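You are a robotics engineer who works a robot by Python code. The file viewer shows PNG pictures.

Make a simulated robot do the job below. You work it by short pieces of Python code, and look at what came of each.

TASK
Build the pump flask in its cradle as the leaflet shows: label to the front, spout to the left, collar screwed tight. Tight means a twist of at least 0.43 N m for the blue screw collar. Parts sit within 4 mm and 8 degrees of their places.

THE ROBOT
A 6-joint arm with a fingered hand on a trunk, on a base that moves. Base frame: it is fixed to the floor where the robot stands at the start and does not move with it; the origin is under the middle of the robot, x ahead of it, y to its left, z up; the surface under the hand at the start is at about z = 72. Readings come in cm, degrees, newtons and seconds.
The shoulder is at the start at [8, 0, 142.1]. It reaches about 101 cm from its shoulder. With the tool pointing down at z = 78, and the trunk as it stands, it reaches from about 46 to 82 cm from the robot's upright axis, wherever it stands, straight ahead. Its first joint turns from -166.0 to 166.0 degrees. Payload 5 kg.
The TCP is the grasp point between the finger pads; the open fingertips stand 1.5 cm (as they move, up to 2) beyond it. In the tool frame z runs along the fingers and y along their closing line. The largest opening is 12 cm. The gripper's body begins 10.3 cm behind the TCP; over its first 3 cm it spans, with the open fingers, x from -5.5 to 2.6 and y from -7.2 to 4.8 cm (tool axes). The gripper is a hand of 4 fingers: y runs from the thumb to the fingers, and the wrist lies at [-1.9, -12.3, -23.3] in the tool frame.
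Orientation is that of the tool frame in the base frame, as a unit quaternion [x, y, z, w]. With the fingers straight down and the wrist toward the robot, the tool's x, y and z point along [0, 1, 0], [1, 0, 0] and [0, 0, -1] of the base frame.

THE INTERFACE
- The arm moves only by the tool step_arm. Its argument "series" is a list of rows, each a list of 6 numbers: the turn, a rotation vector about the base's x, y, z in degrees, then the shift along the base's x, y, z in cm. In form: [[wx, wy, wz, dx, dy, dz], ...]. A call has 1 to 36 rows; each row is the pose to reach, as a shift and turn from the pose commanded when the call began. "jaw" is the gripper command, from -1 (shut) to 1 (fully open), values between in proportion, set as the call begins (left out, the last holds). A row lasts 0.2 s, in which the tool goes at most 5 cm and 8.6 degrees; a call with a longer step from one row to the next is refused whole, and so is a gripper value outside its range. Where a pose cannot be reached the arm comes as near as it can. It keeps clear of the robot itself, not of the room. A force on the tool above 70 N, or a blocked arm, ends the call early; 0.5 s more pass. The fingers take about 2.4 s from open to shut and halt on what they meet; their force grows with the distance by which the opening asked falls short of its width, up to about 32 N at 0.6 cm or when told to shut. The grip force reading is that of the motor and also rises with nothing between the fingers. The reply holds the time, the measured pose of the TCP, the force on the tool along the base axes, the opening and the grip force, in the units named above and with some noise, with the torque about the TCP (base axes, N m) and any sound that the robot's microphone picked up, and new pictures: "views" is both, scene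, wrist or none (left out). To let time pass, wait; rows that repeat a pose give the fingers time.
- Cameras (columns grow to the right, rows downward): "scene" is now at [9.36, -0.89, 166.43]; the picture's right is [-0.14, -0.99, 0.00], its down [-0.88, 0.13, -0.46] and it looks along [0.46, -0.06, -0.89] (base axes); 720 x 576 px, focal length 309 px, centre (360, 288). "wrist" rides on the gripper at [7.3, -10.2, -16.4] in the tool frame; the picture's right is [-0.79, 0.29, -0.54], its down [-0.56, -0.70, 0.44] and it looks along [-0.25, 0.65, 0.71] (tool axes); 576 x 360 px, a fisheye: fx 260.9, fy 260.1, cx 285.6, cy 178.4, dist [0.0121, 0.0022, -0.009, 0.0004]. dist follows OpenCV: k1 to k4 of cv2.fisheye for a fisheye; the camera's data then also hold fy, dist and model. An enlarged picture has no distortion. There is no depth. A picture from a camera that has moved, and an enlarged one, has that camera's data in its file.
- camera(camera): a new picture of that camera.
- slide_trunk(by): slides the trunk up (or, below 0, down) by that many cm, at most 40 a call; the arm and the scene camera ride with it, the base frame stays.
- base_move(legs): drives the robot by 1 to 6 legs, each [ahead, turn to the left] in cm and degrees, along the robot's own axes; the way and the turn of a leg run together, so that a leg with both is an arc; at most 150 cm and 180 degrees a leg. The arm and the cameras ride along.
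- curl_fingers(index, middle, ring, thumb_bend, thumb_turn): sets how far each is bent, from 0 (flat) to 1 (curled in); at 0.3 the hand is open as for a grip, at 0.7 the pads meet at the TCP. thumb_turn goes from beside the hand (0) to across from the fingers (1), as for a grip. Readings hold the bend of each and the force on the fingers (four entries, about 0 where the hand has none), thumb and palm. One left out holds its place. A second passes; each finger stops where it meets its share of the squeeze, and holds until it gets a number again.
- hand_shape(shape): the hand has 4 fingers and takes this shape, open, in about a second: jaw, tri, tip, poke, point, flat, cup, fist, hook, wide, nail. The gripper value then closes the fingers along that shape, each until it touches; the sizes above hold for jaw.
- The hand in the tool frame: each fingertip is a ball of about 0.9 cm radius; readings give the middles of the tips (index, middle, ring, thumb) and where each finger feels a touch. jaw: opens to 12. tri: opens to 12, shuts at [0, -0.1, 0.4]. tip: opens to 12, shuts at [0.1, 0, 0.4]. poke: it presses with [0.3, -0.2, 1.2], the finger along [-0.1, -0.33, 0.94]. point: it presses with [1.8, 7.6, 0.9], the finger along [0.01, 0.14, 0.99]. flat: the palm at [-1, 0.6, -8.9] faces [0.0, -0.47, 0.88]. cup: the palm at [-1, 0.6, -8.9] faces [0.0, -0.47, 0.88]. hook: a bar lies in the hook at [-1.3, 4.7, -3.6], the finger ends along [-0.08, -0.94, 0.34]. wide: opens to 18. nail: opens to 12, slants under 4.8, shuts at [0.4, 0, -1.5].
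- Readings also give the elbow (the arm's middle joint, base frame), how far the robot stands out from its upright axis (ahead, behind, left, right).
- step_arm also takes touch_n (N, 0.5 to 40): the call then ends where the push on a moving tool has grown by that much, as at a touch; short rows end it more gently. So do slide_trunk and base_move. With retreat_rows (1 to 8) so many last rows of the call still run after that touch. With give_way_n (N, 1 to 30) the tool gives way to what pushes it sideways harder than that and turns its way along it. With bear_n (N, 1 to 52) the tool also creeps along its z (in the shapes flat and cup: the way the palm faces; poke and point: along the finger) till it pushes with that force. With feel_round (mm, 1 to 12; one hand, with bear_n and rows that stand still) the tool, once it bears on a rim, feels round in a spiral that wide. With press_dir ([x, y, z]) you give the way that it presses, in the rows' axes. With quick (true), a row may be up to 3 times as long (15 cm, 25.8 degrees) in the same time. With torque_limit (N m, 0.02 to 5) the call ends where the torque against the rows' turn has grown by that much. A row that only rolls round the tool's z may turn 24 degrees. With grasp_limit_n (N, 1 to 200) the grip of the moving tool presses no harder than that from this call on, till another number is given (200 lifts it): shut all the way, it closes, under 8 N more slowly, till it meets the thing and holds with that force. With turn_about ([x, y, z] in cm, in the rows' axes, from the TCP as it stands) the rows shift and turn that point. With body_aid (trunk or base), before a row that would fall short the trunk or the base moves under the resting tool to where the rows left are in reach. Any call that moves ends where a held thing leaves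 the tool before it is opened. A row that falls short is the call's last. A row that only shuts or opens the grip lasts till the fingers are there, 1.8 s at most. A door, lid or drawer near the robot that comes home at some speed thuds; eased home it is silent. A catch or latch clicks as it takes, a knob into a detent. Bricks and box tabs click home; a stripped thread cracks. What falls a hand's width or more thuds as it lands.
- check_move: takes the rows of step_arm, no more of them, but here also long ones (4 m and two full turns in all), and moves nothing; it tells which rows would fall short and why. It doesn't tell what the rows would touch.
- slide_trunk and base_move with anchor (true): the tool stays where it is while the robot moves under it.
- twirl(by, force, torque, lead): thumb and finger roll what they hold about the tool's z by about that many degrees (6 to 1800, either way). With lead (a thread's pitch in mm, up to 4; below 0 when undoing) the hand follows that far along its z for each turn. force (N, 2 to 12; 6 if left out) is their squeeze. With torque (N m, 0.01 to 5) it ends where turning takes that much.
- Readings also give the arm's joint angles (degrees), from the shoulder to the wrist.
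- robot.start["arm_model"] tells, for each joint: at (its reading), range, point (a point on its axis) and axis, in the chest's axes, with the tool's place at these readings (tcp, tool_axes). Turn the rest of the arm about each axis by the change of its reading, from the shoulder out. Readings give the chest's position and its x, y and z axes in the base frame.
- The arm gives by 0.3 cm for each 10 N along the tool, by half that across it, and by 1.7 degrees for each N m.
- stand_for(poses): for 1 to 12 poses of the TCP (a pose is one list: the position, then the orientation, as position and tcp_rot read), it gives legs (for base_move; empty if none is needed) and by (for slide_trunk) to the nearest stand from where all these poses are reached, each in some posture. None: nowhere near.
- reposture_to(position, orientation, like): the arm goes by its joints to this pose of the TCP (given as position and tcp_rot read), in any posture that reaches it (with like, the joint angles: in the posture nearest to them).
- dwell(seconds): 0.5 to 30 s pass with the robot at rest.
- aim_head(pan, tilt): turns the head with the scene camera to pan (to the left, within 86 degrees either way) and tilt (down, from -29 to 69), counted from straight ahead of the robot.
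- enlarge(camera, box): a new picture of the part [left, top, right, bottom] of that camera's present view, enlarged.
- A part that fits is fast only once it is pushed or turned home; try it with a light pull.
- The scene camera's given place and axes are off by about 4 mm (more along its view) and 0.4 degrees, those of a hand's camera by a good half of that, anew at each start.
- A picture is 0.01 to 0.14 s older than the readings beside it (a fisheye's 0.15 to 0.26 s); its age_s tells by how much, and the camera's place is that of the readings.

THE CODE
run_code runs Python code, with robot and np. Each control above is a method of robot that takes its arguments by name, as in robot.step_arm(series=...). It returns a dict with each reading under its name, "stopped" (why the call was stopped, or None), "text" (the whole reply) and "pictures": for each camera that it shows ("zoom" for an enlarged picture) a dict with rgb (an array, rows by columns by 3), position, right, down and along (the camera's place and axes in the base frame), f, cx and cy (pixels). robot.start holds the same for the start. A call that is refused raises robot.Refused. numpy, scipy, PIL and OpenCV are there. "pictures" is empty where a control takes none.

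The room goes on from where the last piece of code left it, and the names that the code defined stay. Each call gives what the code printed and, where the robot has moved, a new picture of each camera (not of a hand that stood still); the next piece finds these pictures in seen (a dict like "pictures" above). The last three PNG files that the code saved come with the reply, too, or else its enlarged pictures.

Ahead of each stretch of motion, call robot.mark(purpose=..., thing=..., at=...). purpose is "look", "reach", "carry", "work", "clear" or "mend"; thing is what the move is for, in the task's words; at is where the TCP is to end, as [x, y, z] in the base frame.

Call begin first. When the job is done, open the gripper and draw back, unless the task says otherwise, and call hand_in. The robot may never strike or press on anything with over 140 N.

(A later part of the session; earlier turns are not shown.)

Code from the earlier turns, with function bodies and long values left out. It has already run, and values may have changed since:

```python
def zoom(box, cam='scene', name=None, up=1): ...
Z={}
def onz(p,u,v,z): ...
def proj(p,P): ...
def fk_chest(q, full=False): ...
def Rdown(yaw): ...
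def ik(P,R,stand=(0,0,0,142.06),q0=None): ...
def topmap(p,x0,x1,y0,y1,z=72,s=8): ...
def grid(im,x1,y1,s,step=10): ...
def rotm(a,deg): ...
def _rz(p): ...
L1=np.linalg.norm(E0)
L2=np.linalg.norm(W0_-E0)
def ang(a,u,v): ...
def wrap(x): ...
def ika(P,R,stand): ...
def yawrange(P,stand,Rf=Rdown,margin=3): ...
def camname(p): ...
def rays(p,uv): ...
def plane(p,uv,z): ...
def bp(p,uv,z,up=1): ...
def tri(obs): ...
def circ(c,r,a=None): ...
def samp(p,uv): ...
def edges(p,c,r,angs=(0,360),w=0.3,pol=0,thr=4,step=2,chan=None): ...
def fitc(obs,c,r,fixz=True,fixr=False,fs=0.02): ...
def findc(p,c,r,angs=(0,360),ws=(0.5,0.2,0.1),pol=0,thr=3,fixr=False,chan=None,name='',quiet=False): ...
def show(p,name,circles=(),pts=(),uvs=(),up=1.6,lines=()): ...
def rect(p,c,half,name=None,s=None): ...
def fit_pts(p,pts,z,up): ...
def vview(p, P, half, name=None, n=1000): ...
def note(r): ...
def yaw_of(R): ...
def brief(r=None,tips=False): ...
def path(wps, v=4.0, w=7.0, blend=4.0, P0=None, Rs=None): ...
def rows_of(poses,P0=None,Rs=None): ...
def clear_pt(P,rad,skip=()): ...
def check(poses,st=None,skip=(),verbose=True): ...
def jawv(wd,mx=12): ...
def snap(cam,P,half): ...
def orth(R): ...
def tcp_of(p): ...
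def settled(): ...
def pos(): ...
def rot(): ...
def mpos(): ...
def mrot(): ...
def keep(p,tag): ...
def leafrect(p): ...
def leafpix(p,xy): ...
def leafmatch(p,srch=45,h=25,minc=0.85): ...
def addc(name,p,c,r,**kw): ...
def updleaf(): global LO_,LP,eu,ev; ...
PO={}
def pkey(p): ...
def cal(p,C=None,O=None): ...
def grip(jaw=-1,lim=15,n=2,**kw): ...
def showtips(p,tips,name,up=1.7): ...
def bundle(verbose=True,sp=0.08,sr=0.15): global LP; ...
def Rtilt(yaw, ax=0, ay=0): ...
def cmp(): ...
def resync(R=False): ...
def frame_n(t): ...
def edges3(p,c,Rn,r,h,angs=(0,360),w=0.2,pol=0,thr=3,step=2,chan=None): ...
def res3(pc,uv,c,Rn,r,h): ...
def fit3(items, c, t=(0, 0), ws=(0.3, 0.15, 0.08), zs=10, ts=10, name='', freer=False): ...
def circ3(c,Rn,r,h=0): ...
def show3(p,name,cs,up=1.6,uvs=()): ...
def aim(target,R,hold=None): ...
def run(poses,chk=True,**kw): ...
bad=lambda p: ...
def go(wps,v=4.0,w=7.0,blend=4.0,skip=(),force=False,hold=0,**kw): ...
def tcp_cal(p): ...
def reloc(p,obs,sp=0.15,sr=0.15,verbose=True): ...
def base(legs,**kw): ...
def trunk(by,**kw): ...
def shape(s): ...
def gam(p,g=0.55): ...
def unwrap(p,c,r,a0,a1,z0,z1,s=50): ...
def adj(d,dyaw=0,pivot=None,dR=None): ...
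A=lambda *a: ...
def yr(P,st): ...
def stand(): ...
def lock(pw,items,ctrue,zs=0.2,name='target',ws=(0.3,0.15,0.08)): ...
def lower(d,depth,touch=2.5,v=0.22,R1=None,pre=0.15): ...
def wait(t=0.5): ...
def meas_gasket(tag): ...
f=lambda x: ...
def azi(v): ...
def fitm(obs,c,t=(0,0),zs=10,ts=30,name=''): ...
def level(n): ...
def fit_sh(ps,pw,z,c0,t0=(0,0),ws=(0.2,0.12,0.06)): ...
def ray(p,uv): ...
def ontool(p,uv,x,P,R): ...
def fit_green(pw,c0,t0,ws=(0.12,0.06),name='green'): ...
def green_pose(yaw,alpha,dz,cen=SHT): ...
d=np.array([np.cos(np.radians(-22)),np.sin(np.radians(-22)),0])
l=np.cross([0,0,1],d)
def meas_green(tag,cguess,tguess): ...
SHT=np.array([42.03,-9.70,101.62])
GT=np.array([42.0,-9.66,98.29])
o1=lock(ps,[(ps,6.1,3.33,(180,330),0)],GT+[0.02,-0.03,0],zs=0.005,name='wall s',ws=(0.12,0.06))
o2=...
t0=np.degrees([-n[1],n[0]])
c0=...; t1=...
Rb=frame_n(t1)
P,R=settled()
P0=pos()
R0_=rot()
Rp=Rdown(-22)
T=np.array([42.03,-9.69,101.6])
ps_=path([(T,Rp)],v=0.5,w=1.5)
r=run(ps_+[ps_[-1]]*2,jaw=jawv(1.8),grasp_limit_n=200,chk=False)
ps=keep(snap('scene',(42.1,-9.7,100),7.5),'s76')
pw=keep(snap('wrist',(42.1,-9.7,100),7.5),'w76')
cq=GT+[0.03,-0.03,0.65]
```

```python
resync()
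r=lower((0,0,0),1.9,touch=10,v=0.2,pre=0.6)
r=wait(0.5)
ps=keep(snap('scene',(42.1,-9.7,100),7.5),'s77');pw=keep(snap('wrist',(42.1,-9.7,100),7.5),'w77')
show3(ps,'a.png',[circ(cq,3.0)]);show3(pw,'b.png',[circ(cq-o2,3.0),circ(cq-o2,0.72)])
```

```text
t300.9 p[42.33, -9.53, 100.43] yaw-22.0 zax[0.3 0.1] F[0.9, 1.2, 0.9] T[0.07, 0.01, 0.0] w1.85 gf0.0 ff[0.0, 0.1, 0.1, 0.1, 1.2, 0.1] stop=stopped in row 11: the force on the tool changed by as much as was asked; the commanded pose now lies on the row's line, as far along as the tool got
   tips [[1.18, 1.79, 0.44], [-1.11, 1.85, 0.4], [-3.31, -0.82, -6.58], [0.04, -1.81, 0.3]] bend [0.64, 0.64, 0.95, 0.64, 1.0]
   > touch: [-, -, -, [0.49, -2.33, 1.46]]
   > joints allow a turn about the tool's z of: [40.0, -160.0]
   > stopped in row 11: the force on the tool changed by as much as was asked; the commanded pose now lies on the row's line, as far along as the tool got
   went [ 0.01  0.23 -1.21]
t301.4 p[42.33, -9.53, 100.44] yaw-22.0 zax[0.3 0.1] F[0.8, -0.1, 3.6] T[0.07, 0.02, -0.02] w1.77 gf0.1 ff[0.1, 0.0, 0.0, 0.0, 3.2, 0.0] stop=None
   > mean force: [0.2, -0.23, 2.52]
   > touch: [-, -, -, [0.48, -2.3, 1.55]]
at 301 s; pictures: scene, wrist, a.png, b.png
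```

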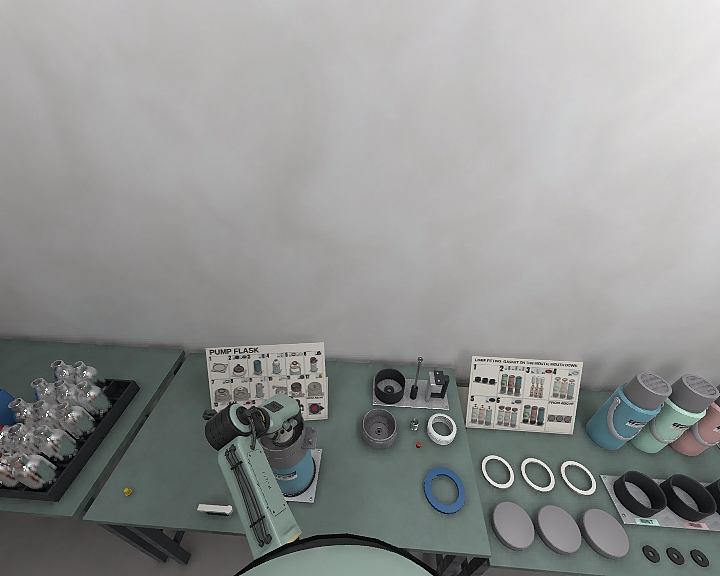

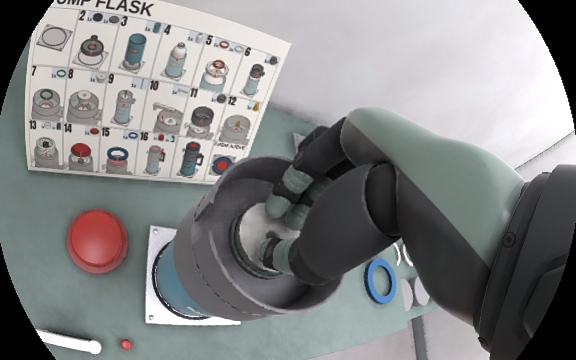

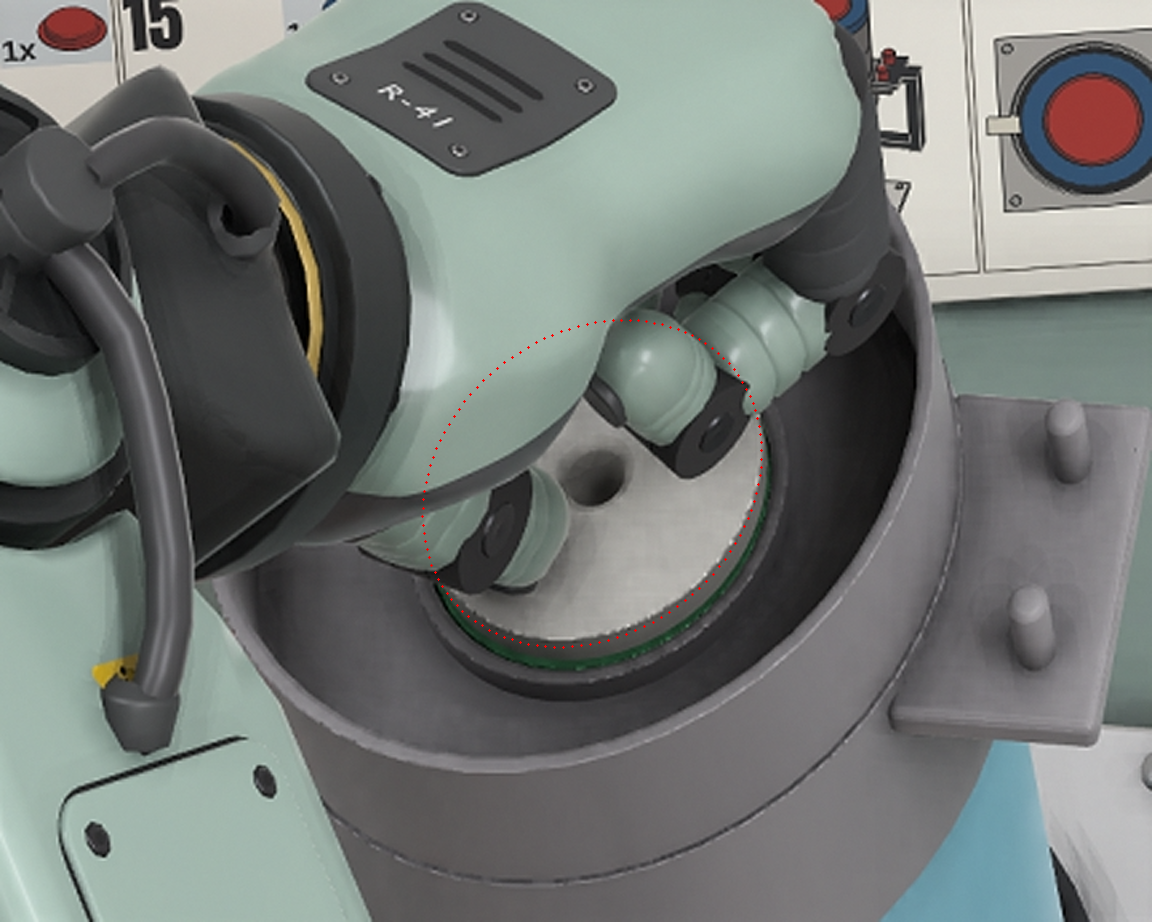

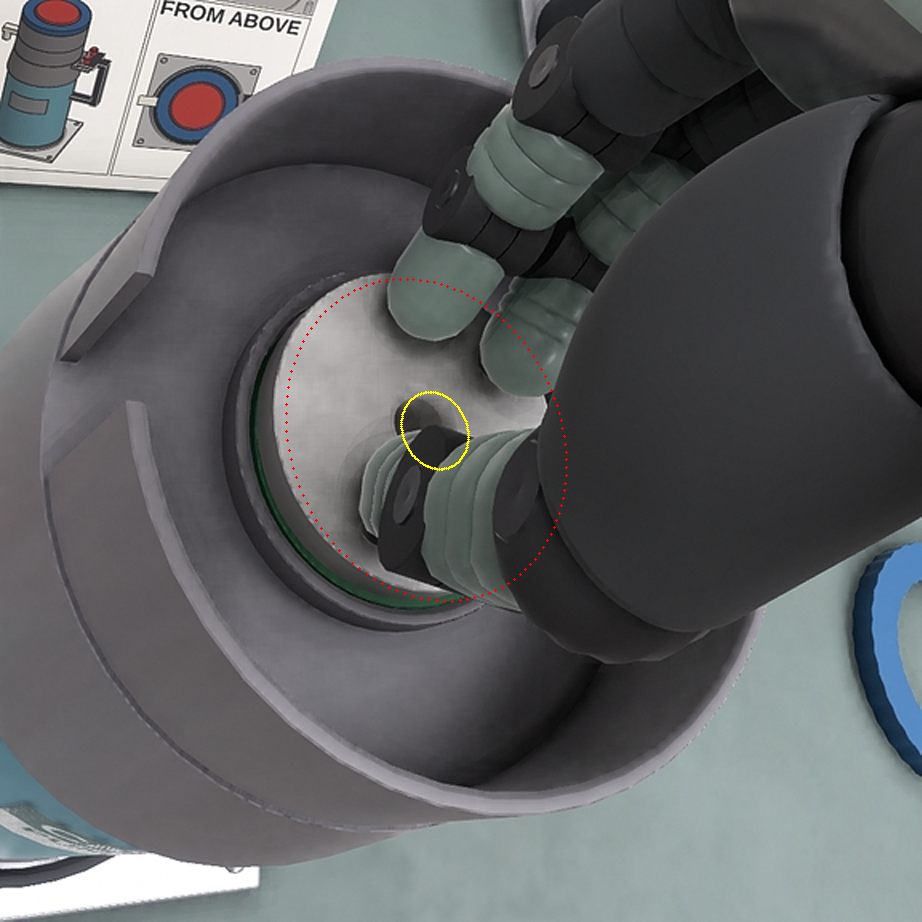

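```python
def plug_fit(ps,pw,tag):
    PO.clear()
    S0=SHT-[0,0,3.33]
    o1=lock(ps,[(ps,6.1,3.33,(150,330),0),(ps,3.37,0.16,(150,290),0)],S0,zs=0.005,name='wall s',ws=(0.12,0.06))
    o2=lock(pw,[(pw,6.1,3.33,((5,80),(108,240)),0),(pw,3.37,0.16,(50,190),0)],S0,zs=0.3,name='wall w',ws=(0.2,0.12,0.06));print(o1,o2)
    c,Rn,E=fit3([(ps,3.0,0,(150,300),-1),(pw,3.0,0,(20,165),-1)],(42.17,-9.68,98.95),zs=10,ts=10,ws=(0.12,0.06),name='plug')
    show3(ps,'a.png',[circ3(c,Rn,3.0),circ3(c,Rn,0.72)]);show3(pw,'b.png',[circ3(c,Rn,3.0),circ3(c,Rn,0.72),circ(S0+[0,0,0.16],3.37)]);vview(pw,c,4.2,'c.png');PO.clear();return c,Rn
plug_fit(Z['s76'],Z['w76'],'');plug_fit(Z['s77'],Z['w77'],'')
```

```text
wall s c [42.025 -9.696 98.29 ] tilt(rx,ry) [-0.06  0.06] dr -0.0 n 149 [79, 70] rms 0.023
wall w c [42.015 -9.569 98.218] tilt(rx,ry) [0.01 0.01] dr 0.0 n 151 [104, 69] rms 0.02
[ 0.00468052 -0.00444907  0.00021284] [ 0.01481213 -0.13089591  0.07161528]
plug c [42.098 -9.694 99.1  ] tilt(rx,ry) [0.44 1.02] dr -0.0 n 148 [75, 73] rms 0.013
vview px/cm 119.05 angle from vertical 33.3 dist 22.6
wall s c [42.008 -9.708 98.29 ] tilt(rx,ry) [-0.06  0.05] dr 0.0 n 152 [83, 70] rms 0.023
wall w c [42.109 -9.577 98.172] tilt(rx,ry) [-0.01 -0.  ] dr -0.0 n 123 [78, 69] rms 0.019
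[0.02230903 0.00764001 0.00010927] [-0.07908931 -0.12325     0.117541  ]
plug c [42.193 -9.686 98.822] tilt(rx,ry) [-3.6   0.62] dr -0.0 n 139 [75, 66] rms 0.016
vview px/cm 119.05 angle from vertical 35.0 dist 22.0
at 301 s; pictures: a.png, b.png, c.png
```

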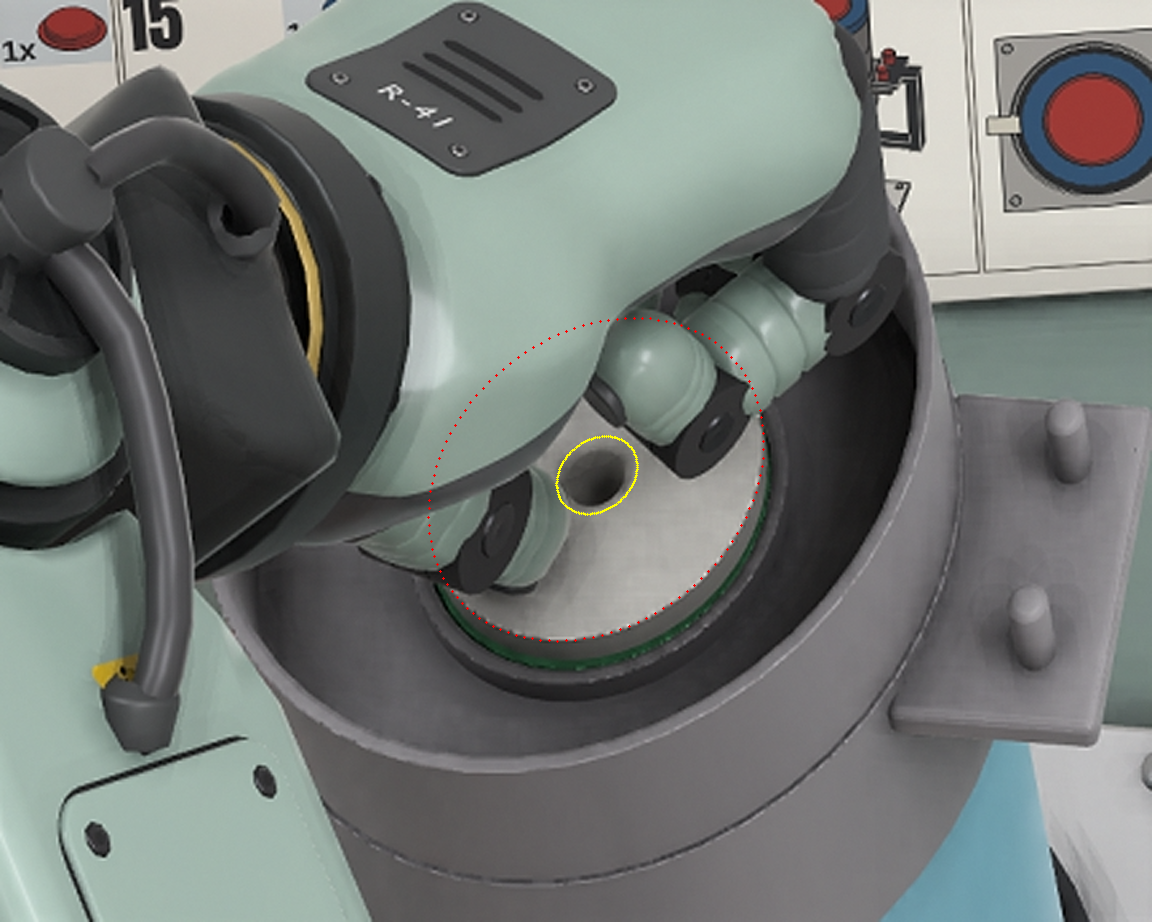

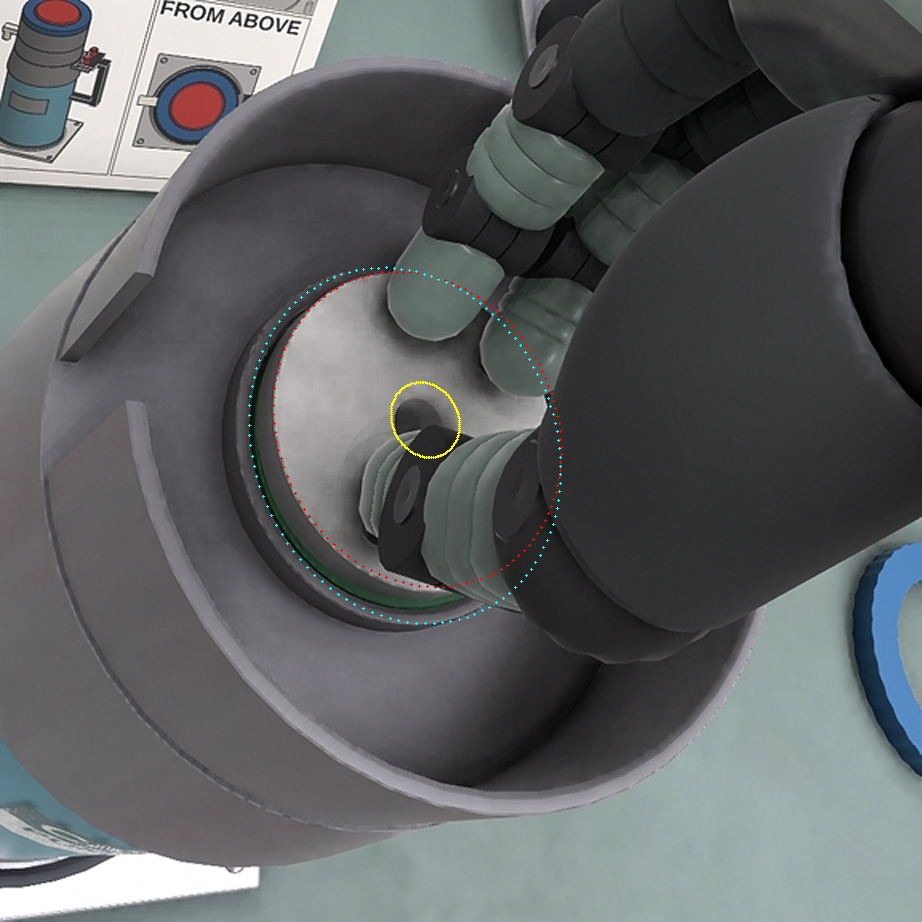

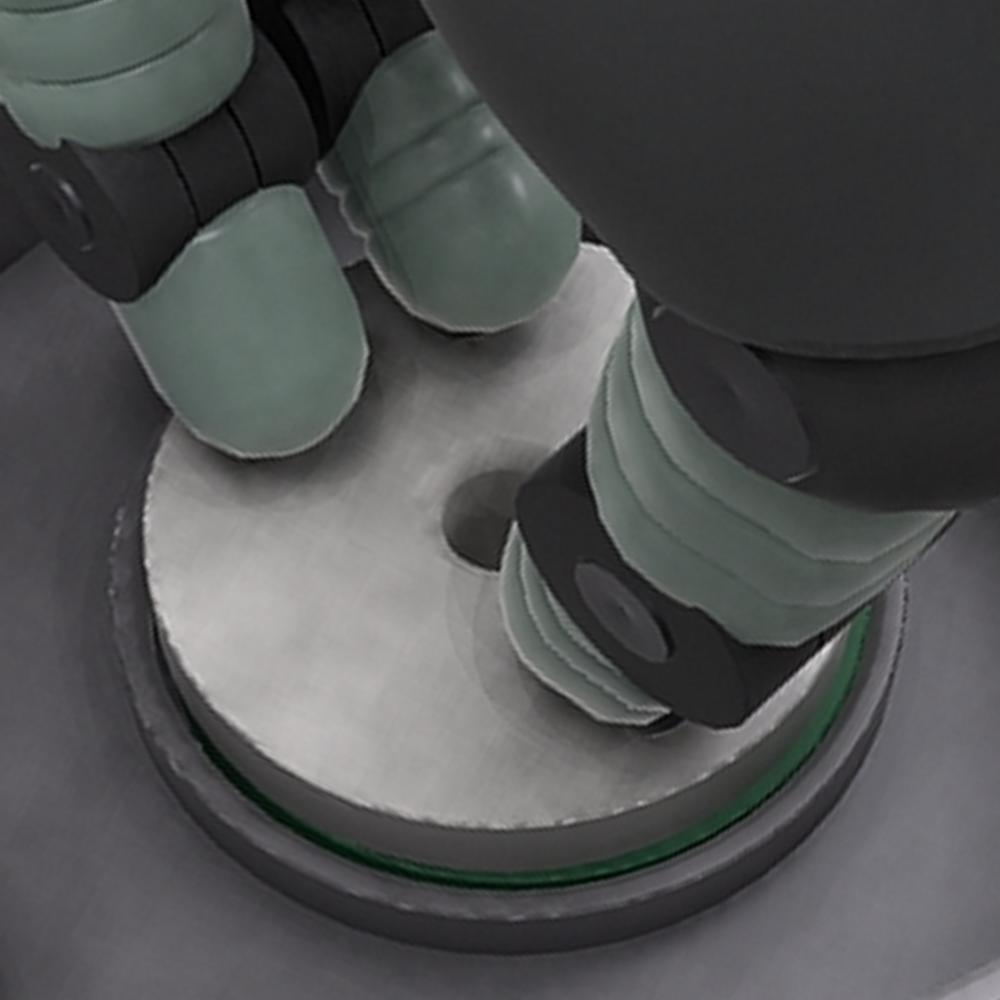

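```python
resync();P0=pos();R0_=rot()
e=np.array([np.cos(np.radians(200)),np.sin(np.radians(200)),0])
P1,R1=adj(0.22*e+[0,0,-0.3],pivot=P0+R0_@np.array([0.3,-2.3,1.5]),dR=rotm(l,1.5))
ps_=path([(P1,R1)],v=0.08,w=0.4)
r=run(ps_+[ps_[-1]]*2,chk=False);brief(r,True)
ps=keep(snap('scene',(42.1,-9.7,100),7.5),'s78');pw=keep(snap('wrist',(42.1,-9.7,100),7.5),'w78')
plug_fit(ps,pw,'')
```

```text
t303.9 p[42.22, -9.72, 100.39] yaw-22.2 zax[-0.8  0.6] F[1.3, 0.7, 8.7] T[0.07, -0.08, 0.01] w2.01 gf12.2 ff[4.9, 0.2, 0.0, 0.1, 3.2, 0.0] stop=None
   tips [[1.1, 1.79, 0.41], [-1.11, 1.85, 0.4], [-3.31, -0.82, -6.58], [0.05, -1.79, 0.23]] bend [0.64, 0.64, 0.95, 0.63, 1.0]
   > mean force: [0.77, 0.57, 8.51]
   > touch: [[1.3, 1.78, 1.4], -, -, [0.44, -2.22, 1.47]]
   > joints allow a turn about the tool's z of: [40.0, -160.0]
wall s c [42.004 -9.72  98.29 ] tilt(rx,ry) [-0.06  0.06] dr 0.0 n 144 [76, 70] rms 0.022
wall w c [41.959 -9.561 98.303] tilt(rx,ry) [0.02 0.01] dr 0.0 n 150 [102, 68] rms 0.021
[0.02636072 0.0200048  0.00011704] [ 0.07092801 -0.13939668 -0.01331905]
plug c [42.07  -9.697 99.116] tilt(rx,ry) [0.22 0.49] dr -0.0 n 144 [74, 73] rms 0.011
vview px/cm 119.05 angle from vertical 33.8 dist 21.6
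at 304 s; pictures: scene, wrist, a.png, b.png, c.png
```

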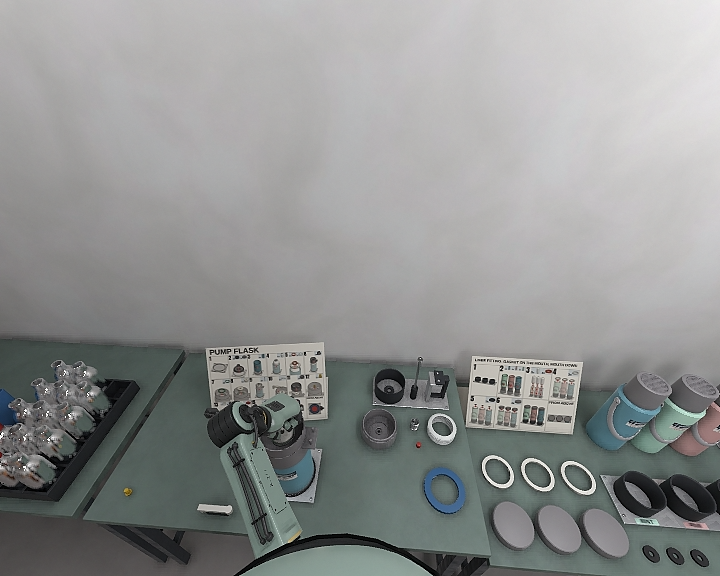

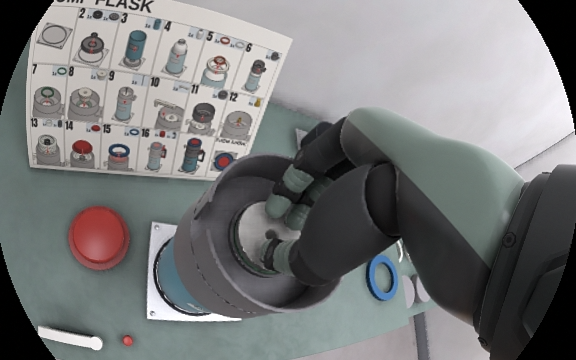

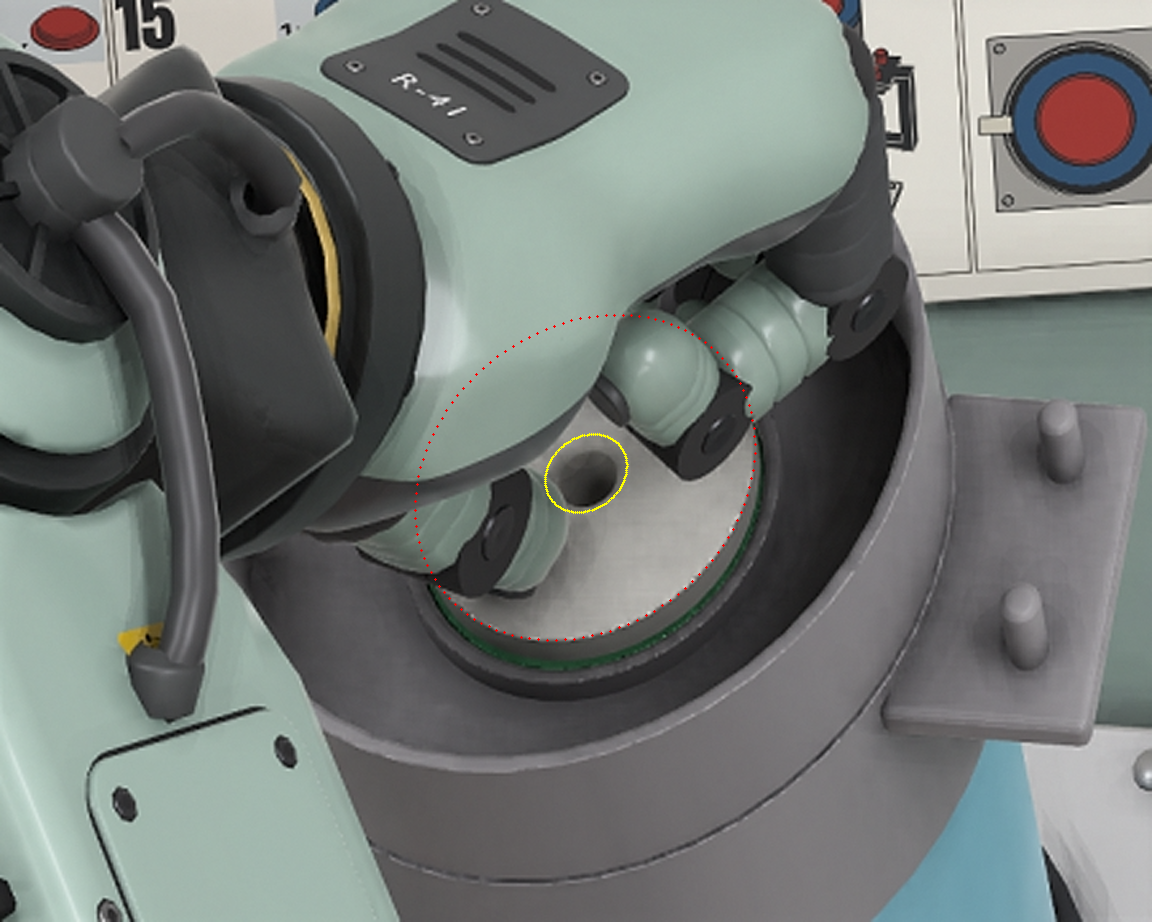

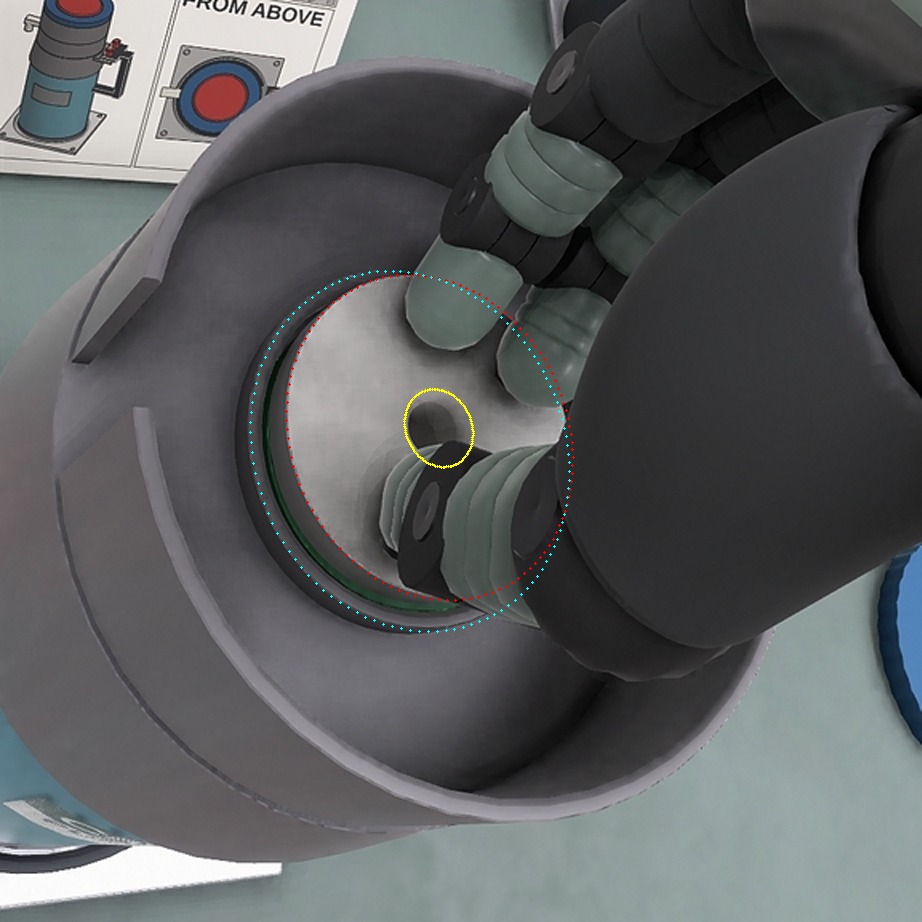

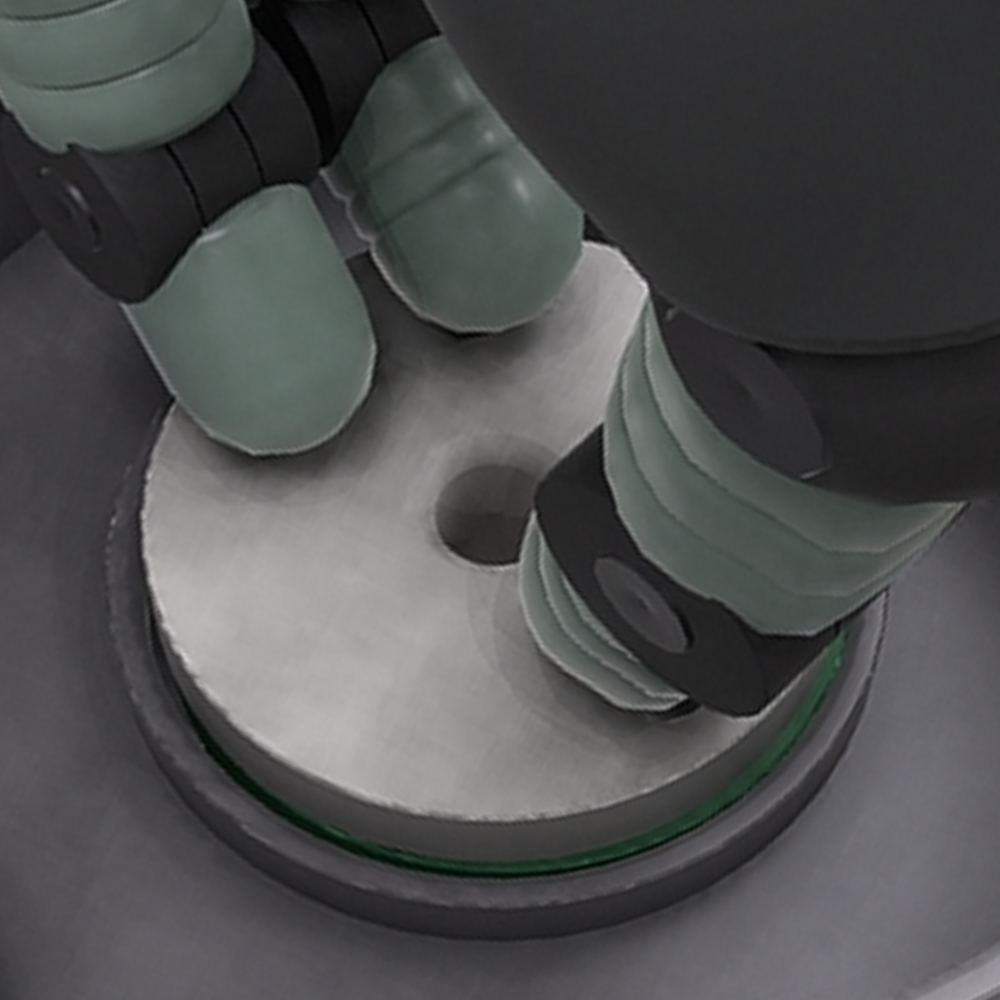

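```python
st=stand();h=np.radians(st[2])
def stand_at(dx,cz): return (st[0]+dx*np.cos(h),st[1]+dx*np.sin(h),st[2],cz)
for dx in (0,-4,-7,-10):
    print('dx',dx,[(z,yawrange((42.05,-9.7,z),stand_at(dx,155.8))) for z in (101,108,114,120,124,126,128)])
    for nme,Pq in [('tube',(75.8,-48.75,96)),('spout',(28,6,75.5)),('upper',(59.5,-36.3,77)),('valve',(29.9,40,73.5)),('spring',(63,-48.5,75)),('bell',(62,-57.5,75)),('button',(45.2,7.3,73.5)),('collar',(44,-58.5,73.5)),('handle',(76,-57,86))]:
        best=None
        for cz in np.arange(155.8,105,-2):
            yr=yawrange(Pq,stand_at(dx,cz),margin=5)
            if yr!='-' and max(b-a for a,b in yr)>=50: best=(round(cz),yr);break
        print('    ',nme,best)
show(Z['tubeS3'],'a.png');show(Z['handS3'],'b.png')
```

```text
dx 0 [(101, [(-50, 120)]), (108, [(-40, 100)]), (114, [(-20, 90)]), (120, [(0, 60)]), (124, '-'), (126, '-'), (128, '-')]
     tube (152, [(-50, 10)])
     spout (156, [(-20, 110)])
     upper (156, [(-40, 20)])
     valve (120, [(30, 80)])
     spring (148, [(-60, 20)])
     bell (148, [(-50, 0)])
     button (150, [(10, 60)])
     collar (156, [(-100, 20)])
     handle (138, [(-50, 0)])
dx -4 [(101, [(-60, 140)]), (108, [(-40, 110)]), (114, [(-30, 90)]), (120, [(-10, 70)]), (124, [(20, 50)]), (126, '-'), (128, '-')]
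     tube (144, [(-40, 10)])
     spout (156, [(-10, 100)])
     upper (152, [(-40, 20)])
     valve (110, [(30, 80)])
     spring (144, [(-50, 20)])
     bell (144, [(-50, 0)])
     button (146, [(0, 60)])
     collar (156, [(-80, 10)])
     handle (128, [(-50, 0)])
dx -7 [(101, [(-70, 160)]), (108, [(-50, 120)]), (114, [(-30, 100)]), (120, [(-20, 80)]), (124, [(0, 70)]), (126, [(20, 50)]), (128, '-')]
     tube (134, [(-40, 10)])
     spout (156, [(0, 80)])
     upper (148, [(-40, 30)])
     valve None
     spring (142, [(-40, 10)])
     bell (140, [(-50, 0)])
     button (142, [(0, 60)])
     collar (156, [(-60, 0)])
     handle None
dx -10 [(101, [(-100, 140)]), (108, [(-60, 130)]), (114, [(-40, 110)]), (120, [(-30, 90)]), (124, [(-10, 80)]), (126, [(0, 70)]), (128, [(20, 50)])]
     tube None
     spout (156, [(10, 70)])
     upper (146, [(-30, 20)])
     valve None
     spring (138, [(-40, 10)])
     bell (136, [(-50, 0)])
     button (138, [(0, 60)])
     collar (154, [(-60, 0)])
     handle None
at 304 s; pictures: a.png, b.png
```

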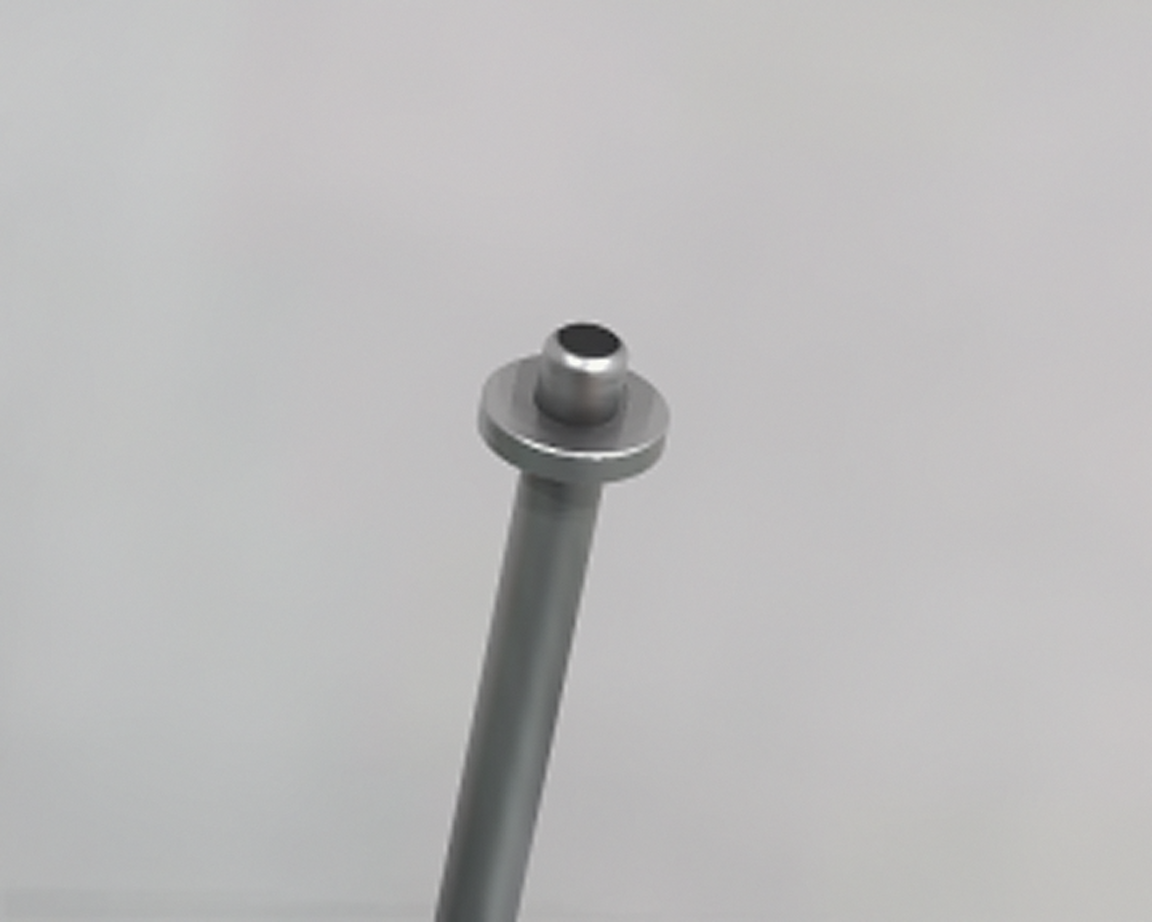

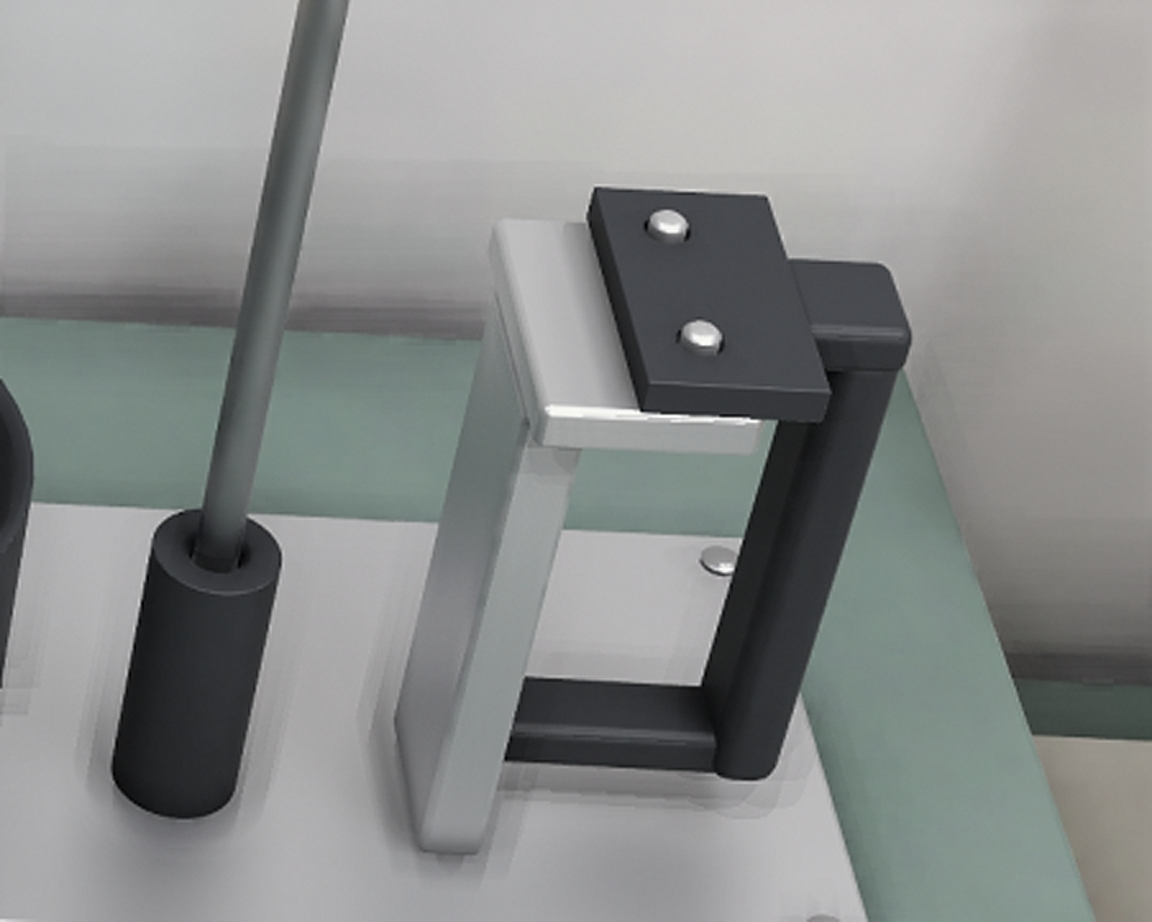

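```python
st=stand()
for ax in (0,5,10,15):
    out=[]
    for yaw in (0,15,30,45,60):
        zs=[z for z in np.arange(115,132,0.25) if (lambda k:k is not None and k['margin']>2.5)(ika((42.05,-9.7,z),Rtilt(yaw,ax),st))]
        out.append((yaw,max(zs) if zs else None))
    print(ax,out)
pt=keep(snap('scene',(75.8,-48.75,95),3),'tubeS4');pt2=keep(snap('scene',(75.8,-48.75,79),4),'tubeS5')
for k in ['linerW2','handW','tubeS3','tubeS4']: print(k,Z[k]['position'].round(1),proj(cal(Z[k]),[(75.8,-48.75,96.5)])*1.6)
show(pt,'a.png');show(pt2,'b.png')
```

```text
0 [(0, np.float64(120.5)), (15, np.float64(122.25)), (30, np.float64(122.75)), (45, np.float64(122.5)), (60, np.float64(121.5))]
5 [(0, np.float64(123.75)), (15, np.float64(125.25)), (30, np.float64(125.75)), (45, np.float64(125.75)), (60, np.float64(124.75))]
10 [(0, np.float64(127.25)), (15, np.float64(128.5)), (30, np.float64(129.0)), (45, np.float64(129.0)), (60, np.float64(128.25))]
15 [(0, np.float64(131.0)), (15, np.float64(131.75)), (30, np.float64(131.75)), (45, np.float64(131.75)), (60, np.float64(131.75))]
linerW2 [ 41.  -20.8 113.2] [[819.70133728 314.87454561]]
handW [ 43.3   3.3 113.2] [[588.97711193 200.5293796 ]]
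tubeS3 [  2.9 -36.  143.7] [[592.43206849 351.25930528]]
tubeS4 [  2.8 -36.1 183.5] [[594.45384093 389.76371595]]
at 304 s; pictures: a.png, b.png
```

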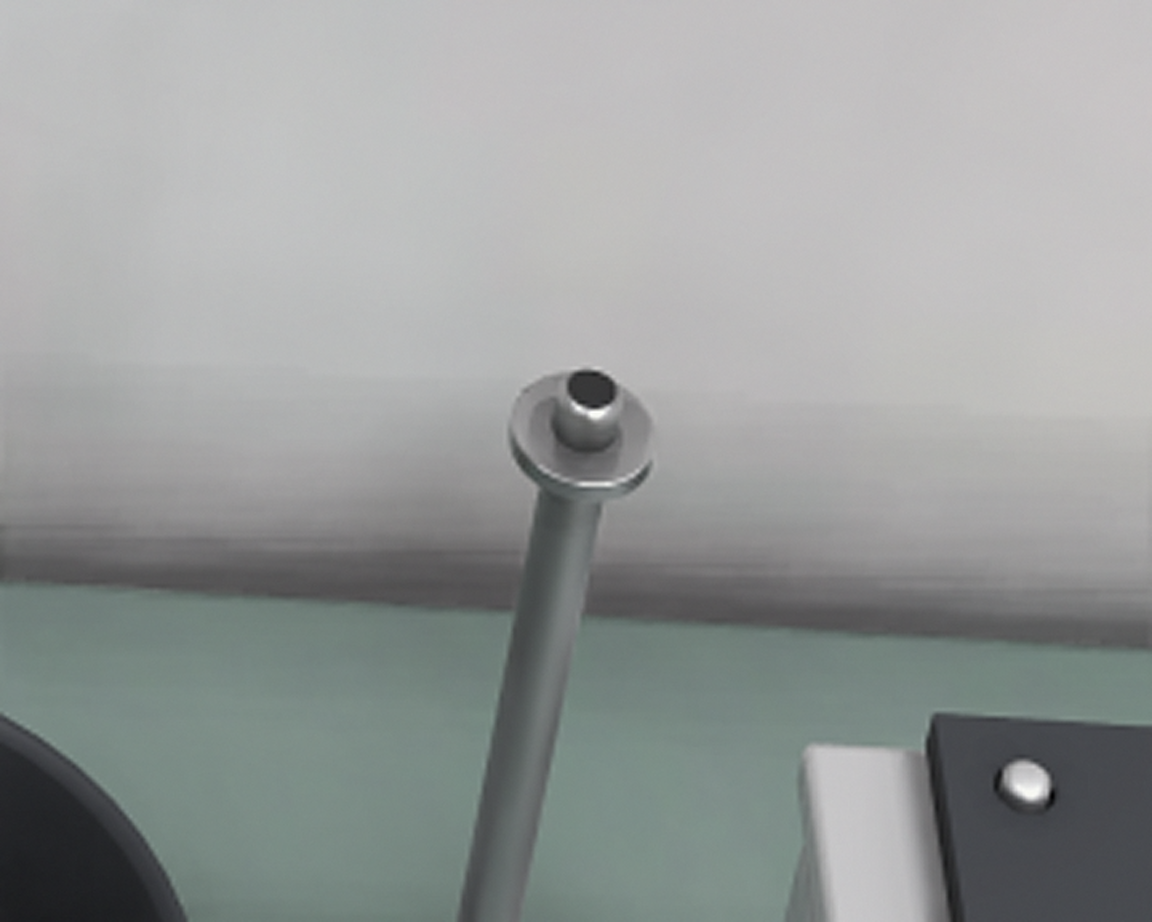

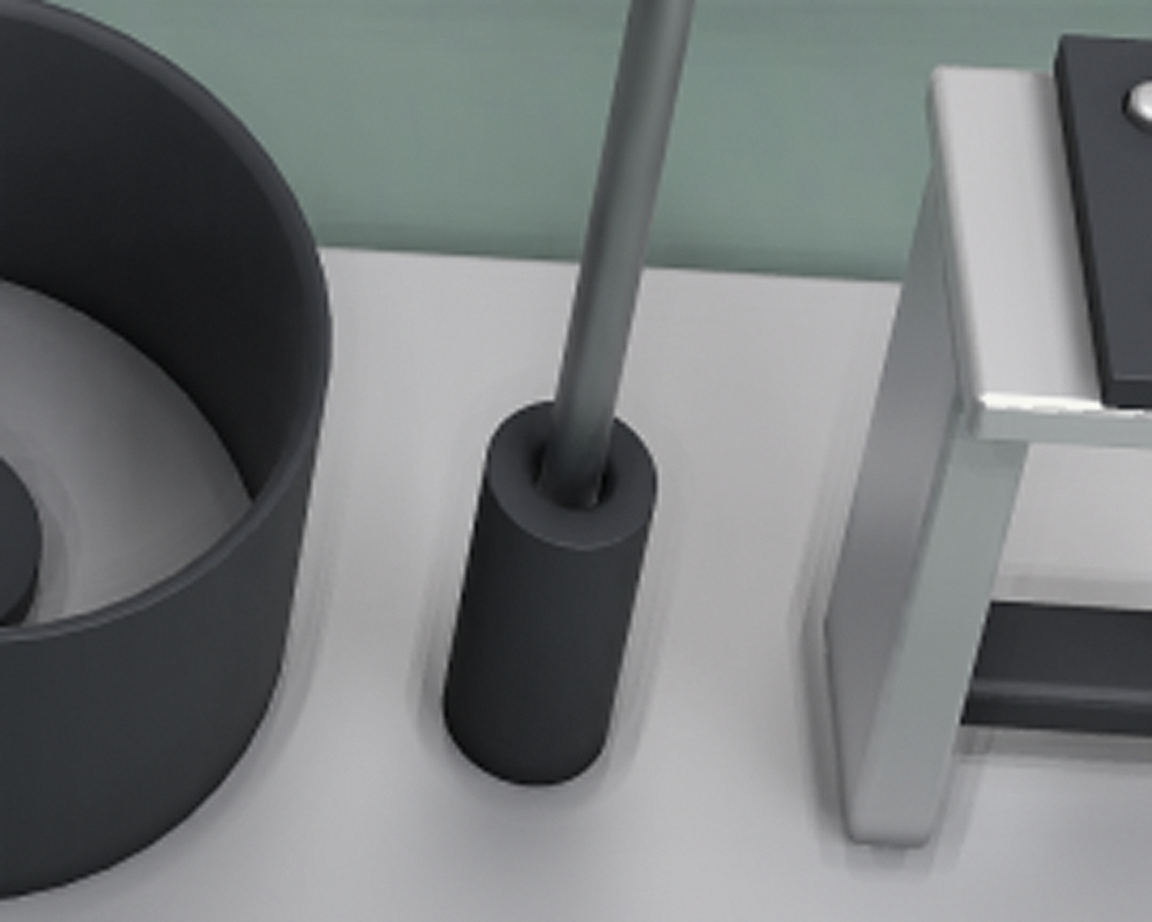

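```python
TT,res=tri([(Z['tubeS3'],A(589,339)),(pt,A(591,388)),(Z['linerW2'],A(820,317))]);print(TT,res)
HT=bp(pt2,A(570,473),78.7)[0];print(HT)
Rk=Rtilt(-8,7)
for cz in (155.8,153,151,149): 
    k=ika(np.r_[TT[:2],94.4],Rk,stand()[:3]+(cz,));print(cz,None if k is None else (k['D'].round(1),k['q'].round(0),round(k['margin'],1)))
print(L1+L2)
```

```text
[ 75.7572416  -48.70296203  96.57076482] [0.092, 0.012, 0.099]
[ 75.72181721 -48.69298814  78.7       ]
155.8 (np.float64(74.4), array([ 27.,  45.,   0.,  27.,   5., -29.,  -7.]), np.float64(25.4))
153 (np.float64(73.0), array([ 27.,  42.,   0.,  39.,   4., -37.,  -6.]), np.float64(37.4))
151 (np.float64(72.0), array([ 27.,  40.,   0.,  45.,   4., -42.,  -5.]), np.float64(43.3))
149 (np.float64(71.0), array([ 27.,  40.,   0.,  50.,   3., -46.,  -5.]), np.float64(48.0))
75.10025849809632
at 304 s; pictures: none, as the robot has not moved
```

```python
robot.mark(purpose='clear',thing='white plug',at=[42.2,-9.7,105])
resync()
Tk=np.r_[TT[:2],94.15]-Rk@np.array([0,0.0,0.42])
ps_=path([(pos()+[0,0,4.5],None),(np.r_[Tk[:2],106],Rk)],blend=2.5);print(check(ps_,skip=('stack','bracket')))
robot.mark(purpose='reach',thing='riser tube',at=list(Tk.round(1)))
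r=run(ps_,jaw=jawv(3.6));brief(r)
ps=keep(snap('scene',(42.1,-9.7,99),8),'s79')
r=trunk(-7);r=wait(0.5)
pw=keep(snap('wrist',(75.75,-48.7,96),4),'w79');P,R=settled();brief(r,True)
show3(pw,'b.png',[circ(TT,0.35),circ(TT-[0,0,0.95],1.0)])
cS,RS,E=fit3([(ps,6.1,0,((-180,80),(110,180)),0)],SHT,zs=0.003,ws=(0.15,0.1,0.06),name='shoulder')
cq,Rq,E=fit3([(ps,3.0,0,(0,360),-1)],(42.07,-9.7,99.05),zs=0.003,ws=(0.15,0.1,0.06),name='plug')
show3(ps,'a.png',[circ3(cS,RS,6.1),circ3(cq,Rq,3.0),circ3(cq,Rq,0.72)])
```

```text
n 17 joint margin (np.float64(17.3), 1, [-26.0, 9.0, 0.0, 108.0, -32.0, -98.0, 54.0]) arm clear (np.float64(15.8), 16, 'palm', 'tube') open-finger clear (np.float64(8.9), 13, 'tube')
True
t307.9 p[75.9, -48.7, 105.52] yaw-7.8 zax[ 6.7 -1.6] F[-0.3, -0.4, 0.5] T[0.05, -0.03, 0.0] w3.51 gf0.1 ff[0.1, 0.1, 0.0, 0.0, 0.0, 0.0] stop=None
   > joints allow a turn about the tool's z of: [60.0, -40.0]
t309.3 p[75.95, -48.8, 98.6] yaw-7.8 zax[ 6.7 -1.6] F[-0.8, 0.0, -0.1] T[0.0, -0.03, 0.0] w3.51 gf0.0 ff[0.0, 0.0, 0.0, 0.0, 0.0, 0.1] stop=None
chest [-8.71, -37.99, 148.71]
t309.9 p[75.95, -48.8, 98.56] yaw-7.8 zax[ 6.7 -1.6] F[-0.4, 0.3, -0.7] T[0.03, 0.01, 0.0] w3.51 gf0.2 ff[0.0, 0.0, 0.0, 0.1, 0.0, 0.1] stop=None
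   > mean force: [-0.01, 0.12, 0.21]
t309.9 p[75.95, -48.8, 98.56] yaw-7.8 zax[ 6.7 -1.6] F[-0.4, 0.3, -0.7] T[0.03, 0.01, 0.0] w3.51 gf0.2 ff[0.0, 0.0, 0.0, 0.1, 0.0, 0.1] stop=None
   tips [[1.13, 2.68, 0.51], [-1.13, 2.77, 0.5], [-3.31, -0.82, -6.58], [0.09, -2.79, 0.23]] bend [0.58, 0.58, 0.95, 0.58, 1.0]
   > mean force: [-0.01, 0.12, 0.21]
shoulder c [ 42.043  -9.703 101.62 ] tilt(rx,ry) [-0.02  0.44] dr -0.0 n 165 [165] rms 0.01
plug c [42.086 -9.713 99.05 ] tilt(rx,ry) [-0.47  0.86] dr -0.0 n 180 [180] rms 0.011
at 310 s; pictures: scene, wrist, b.png, a.png
```

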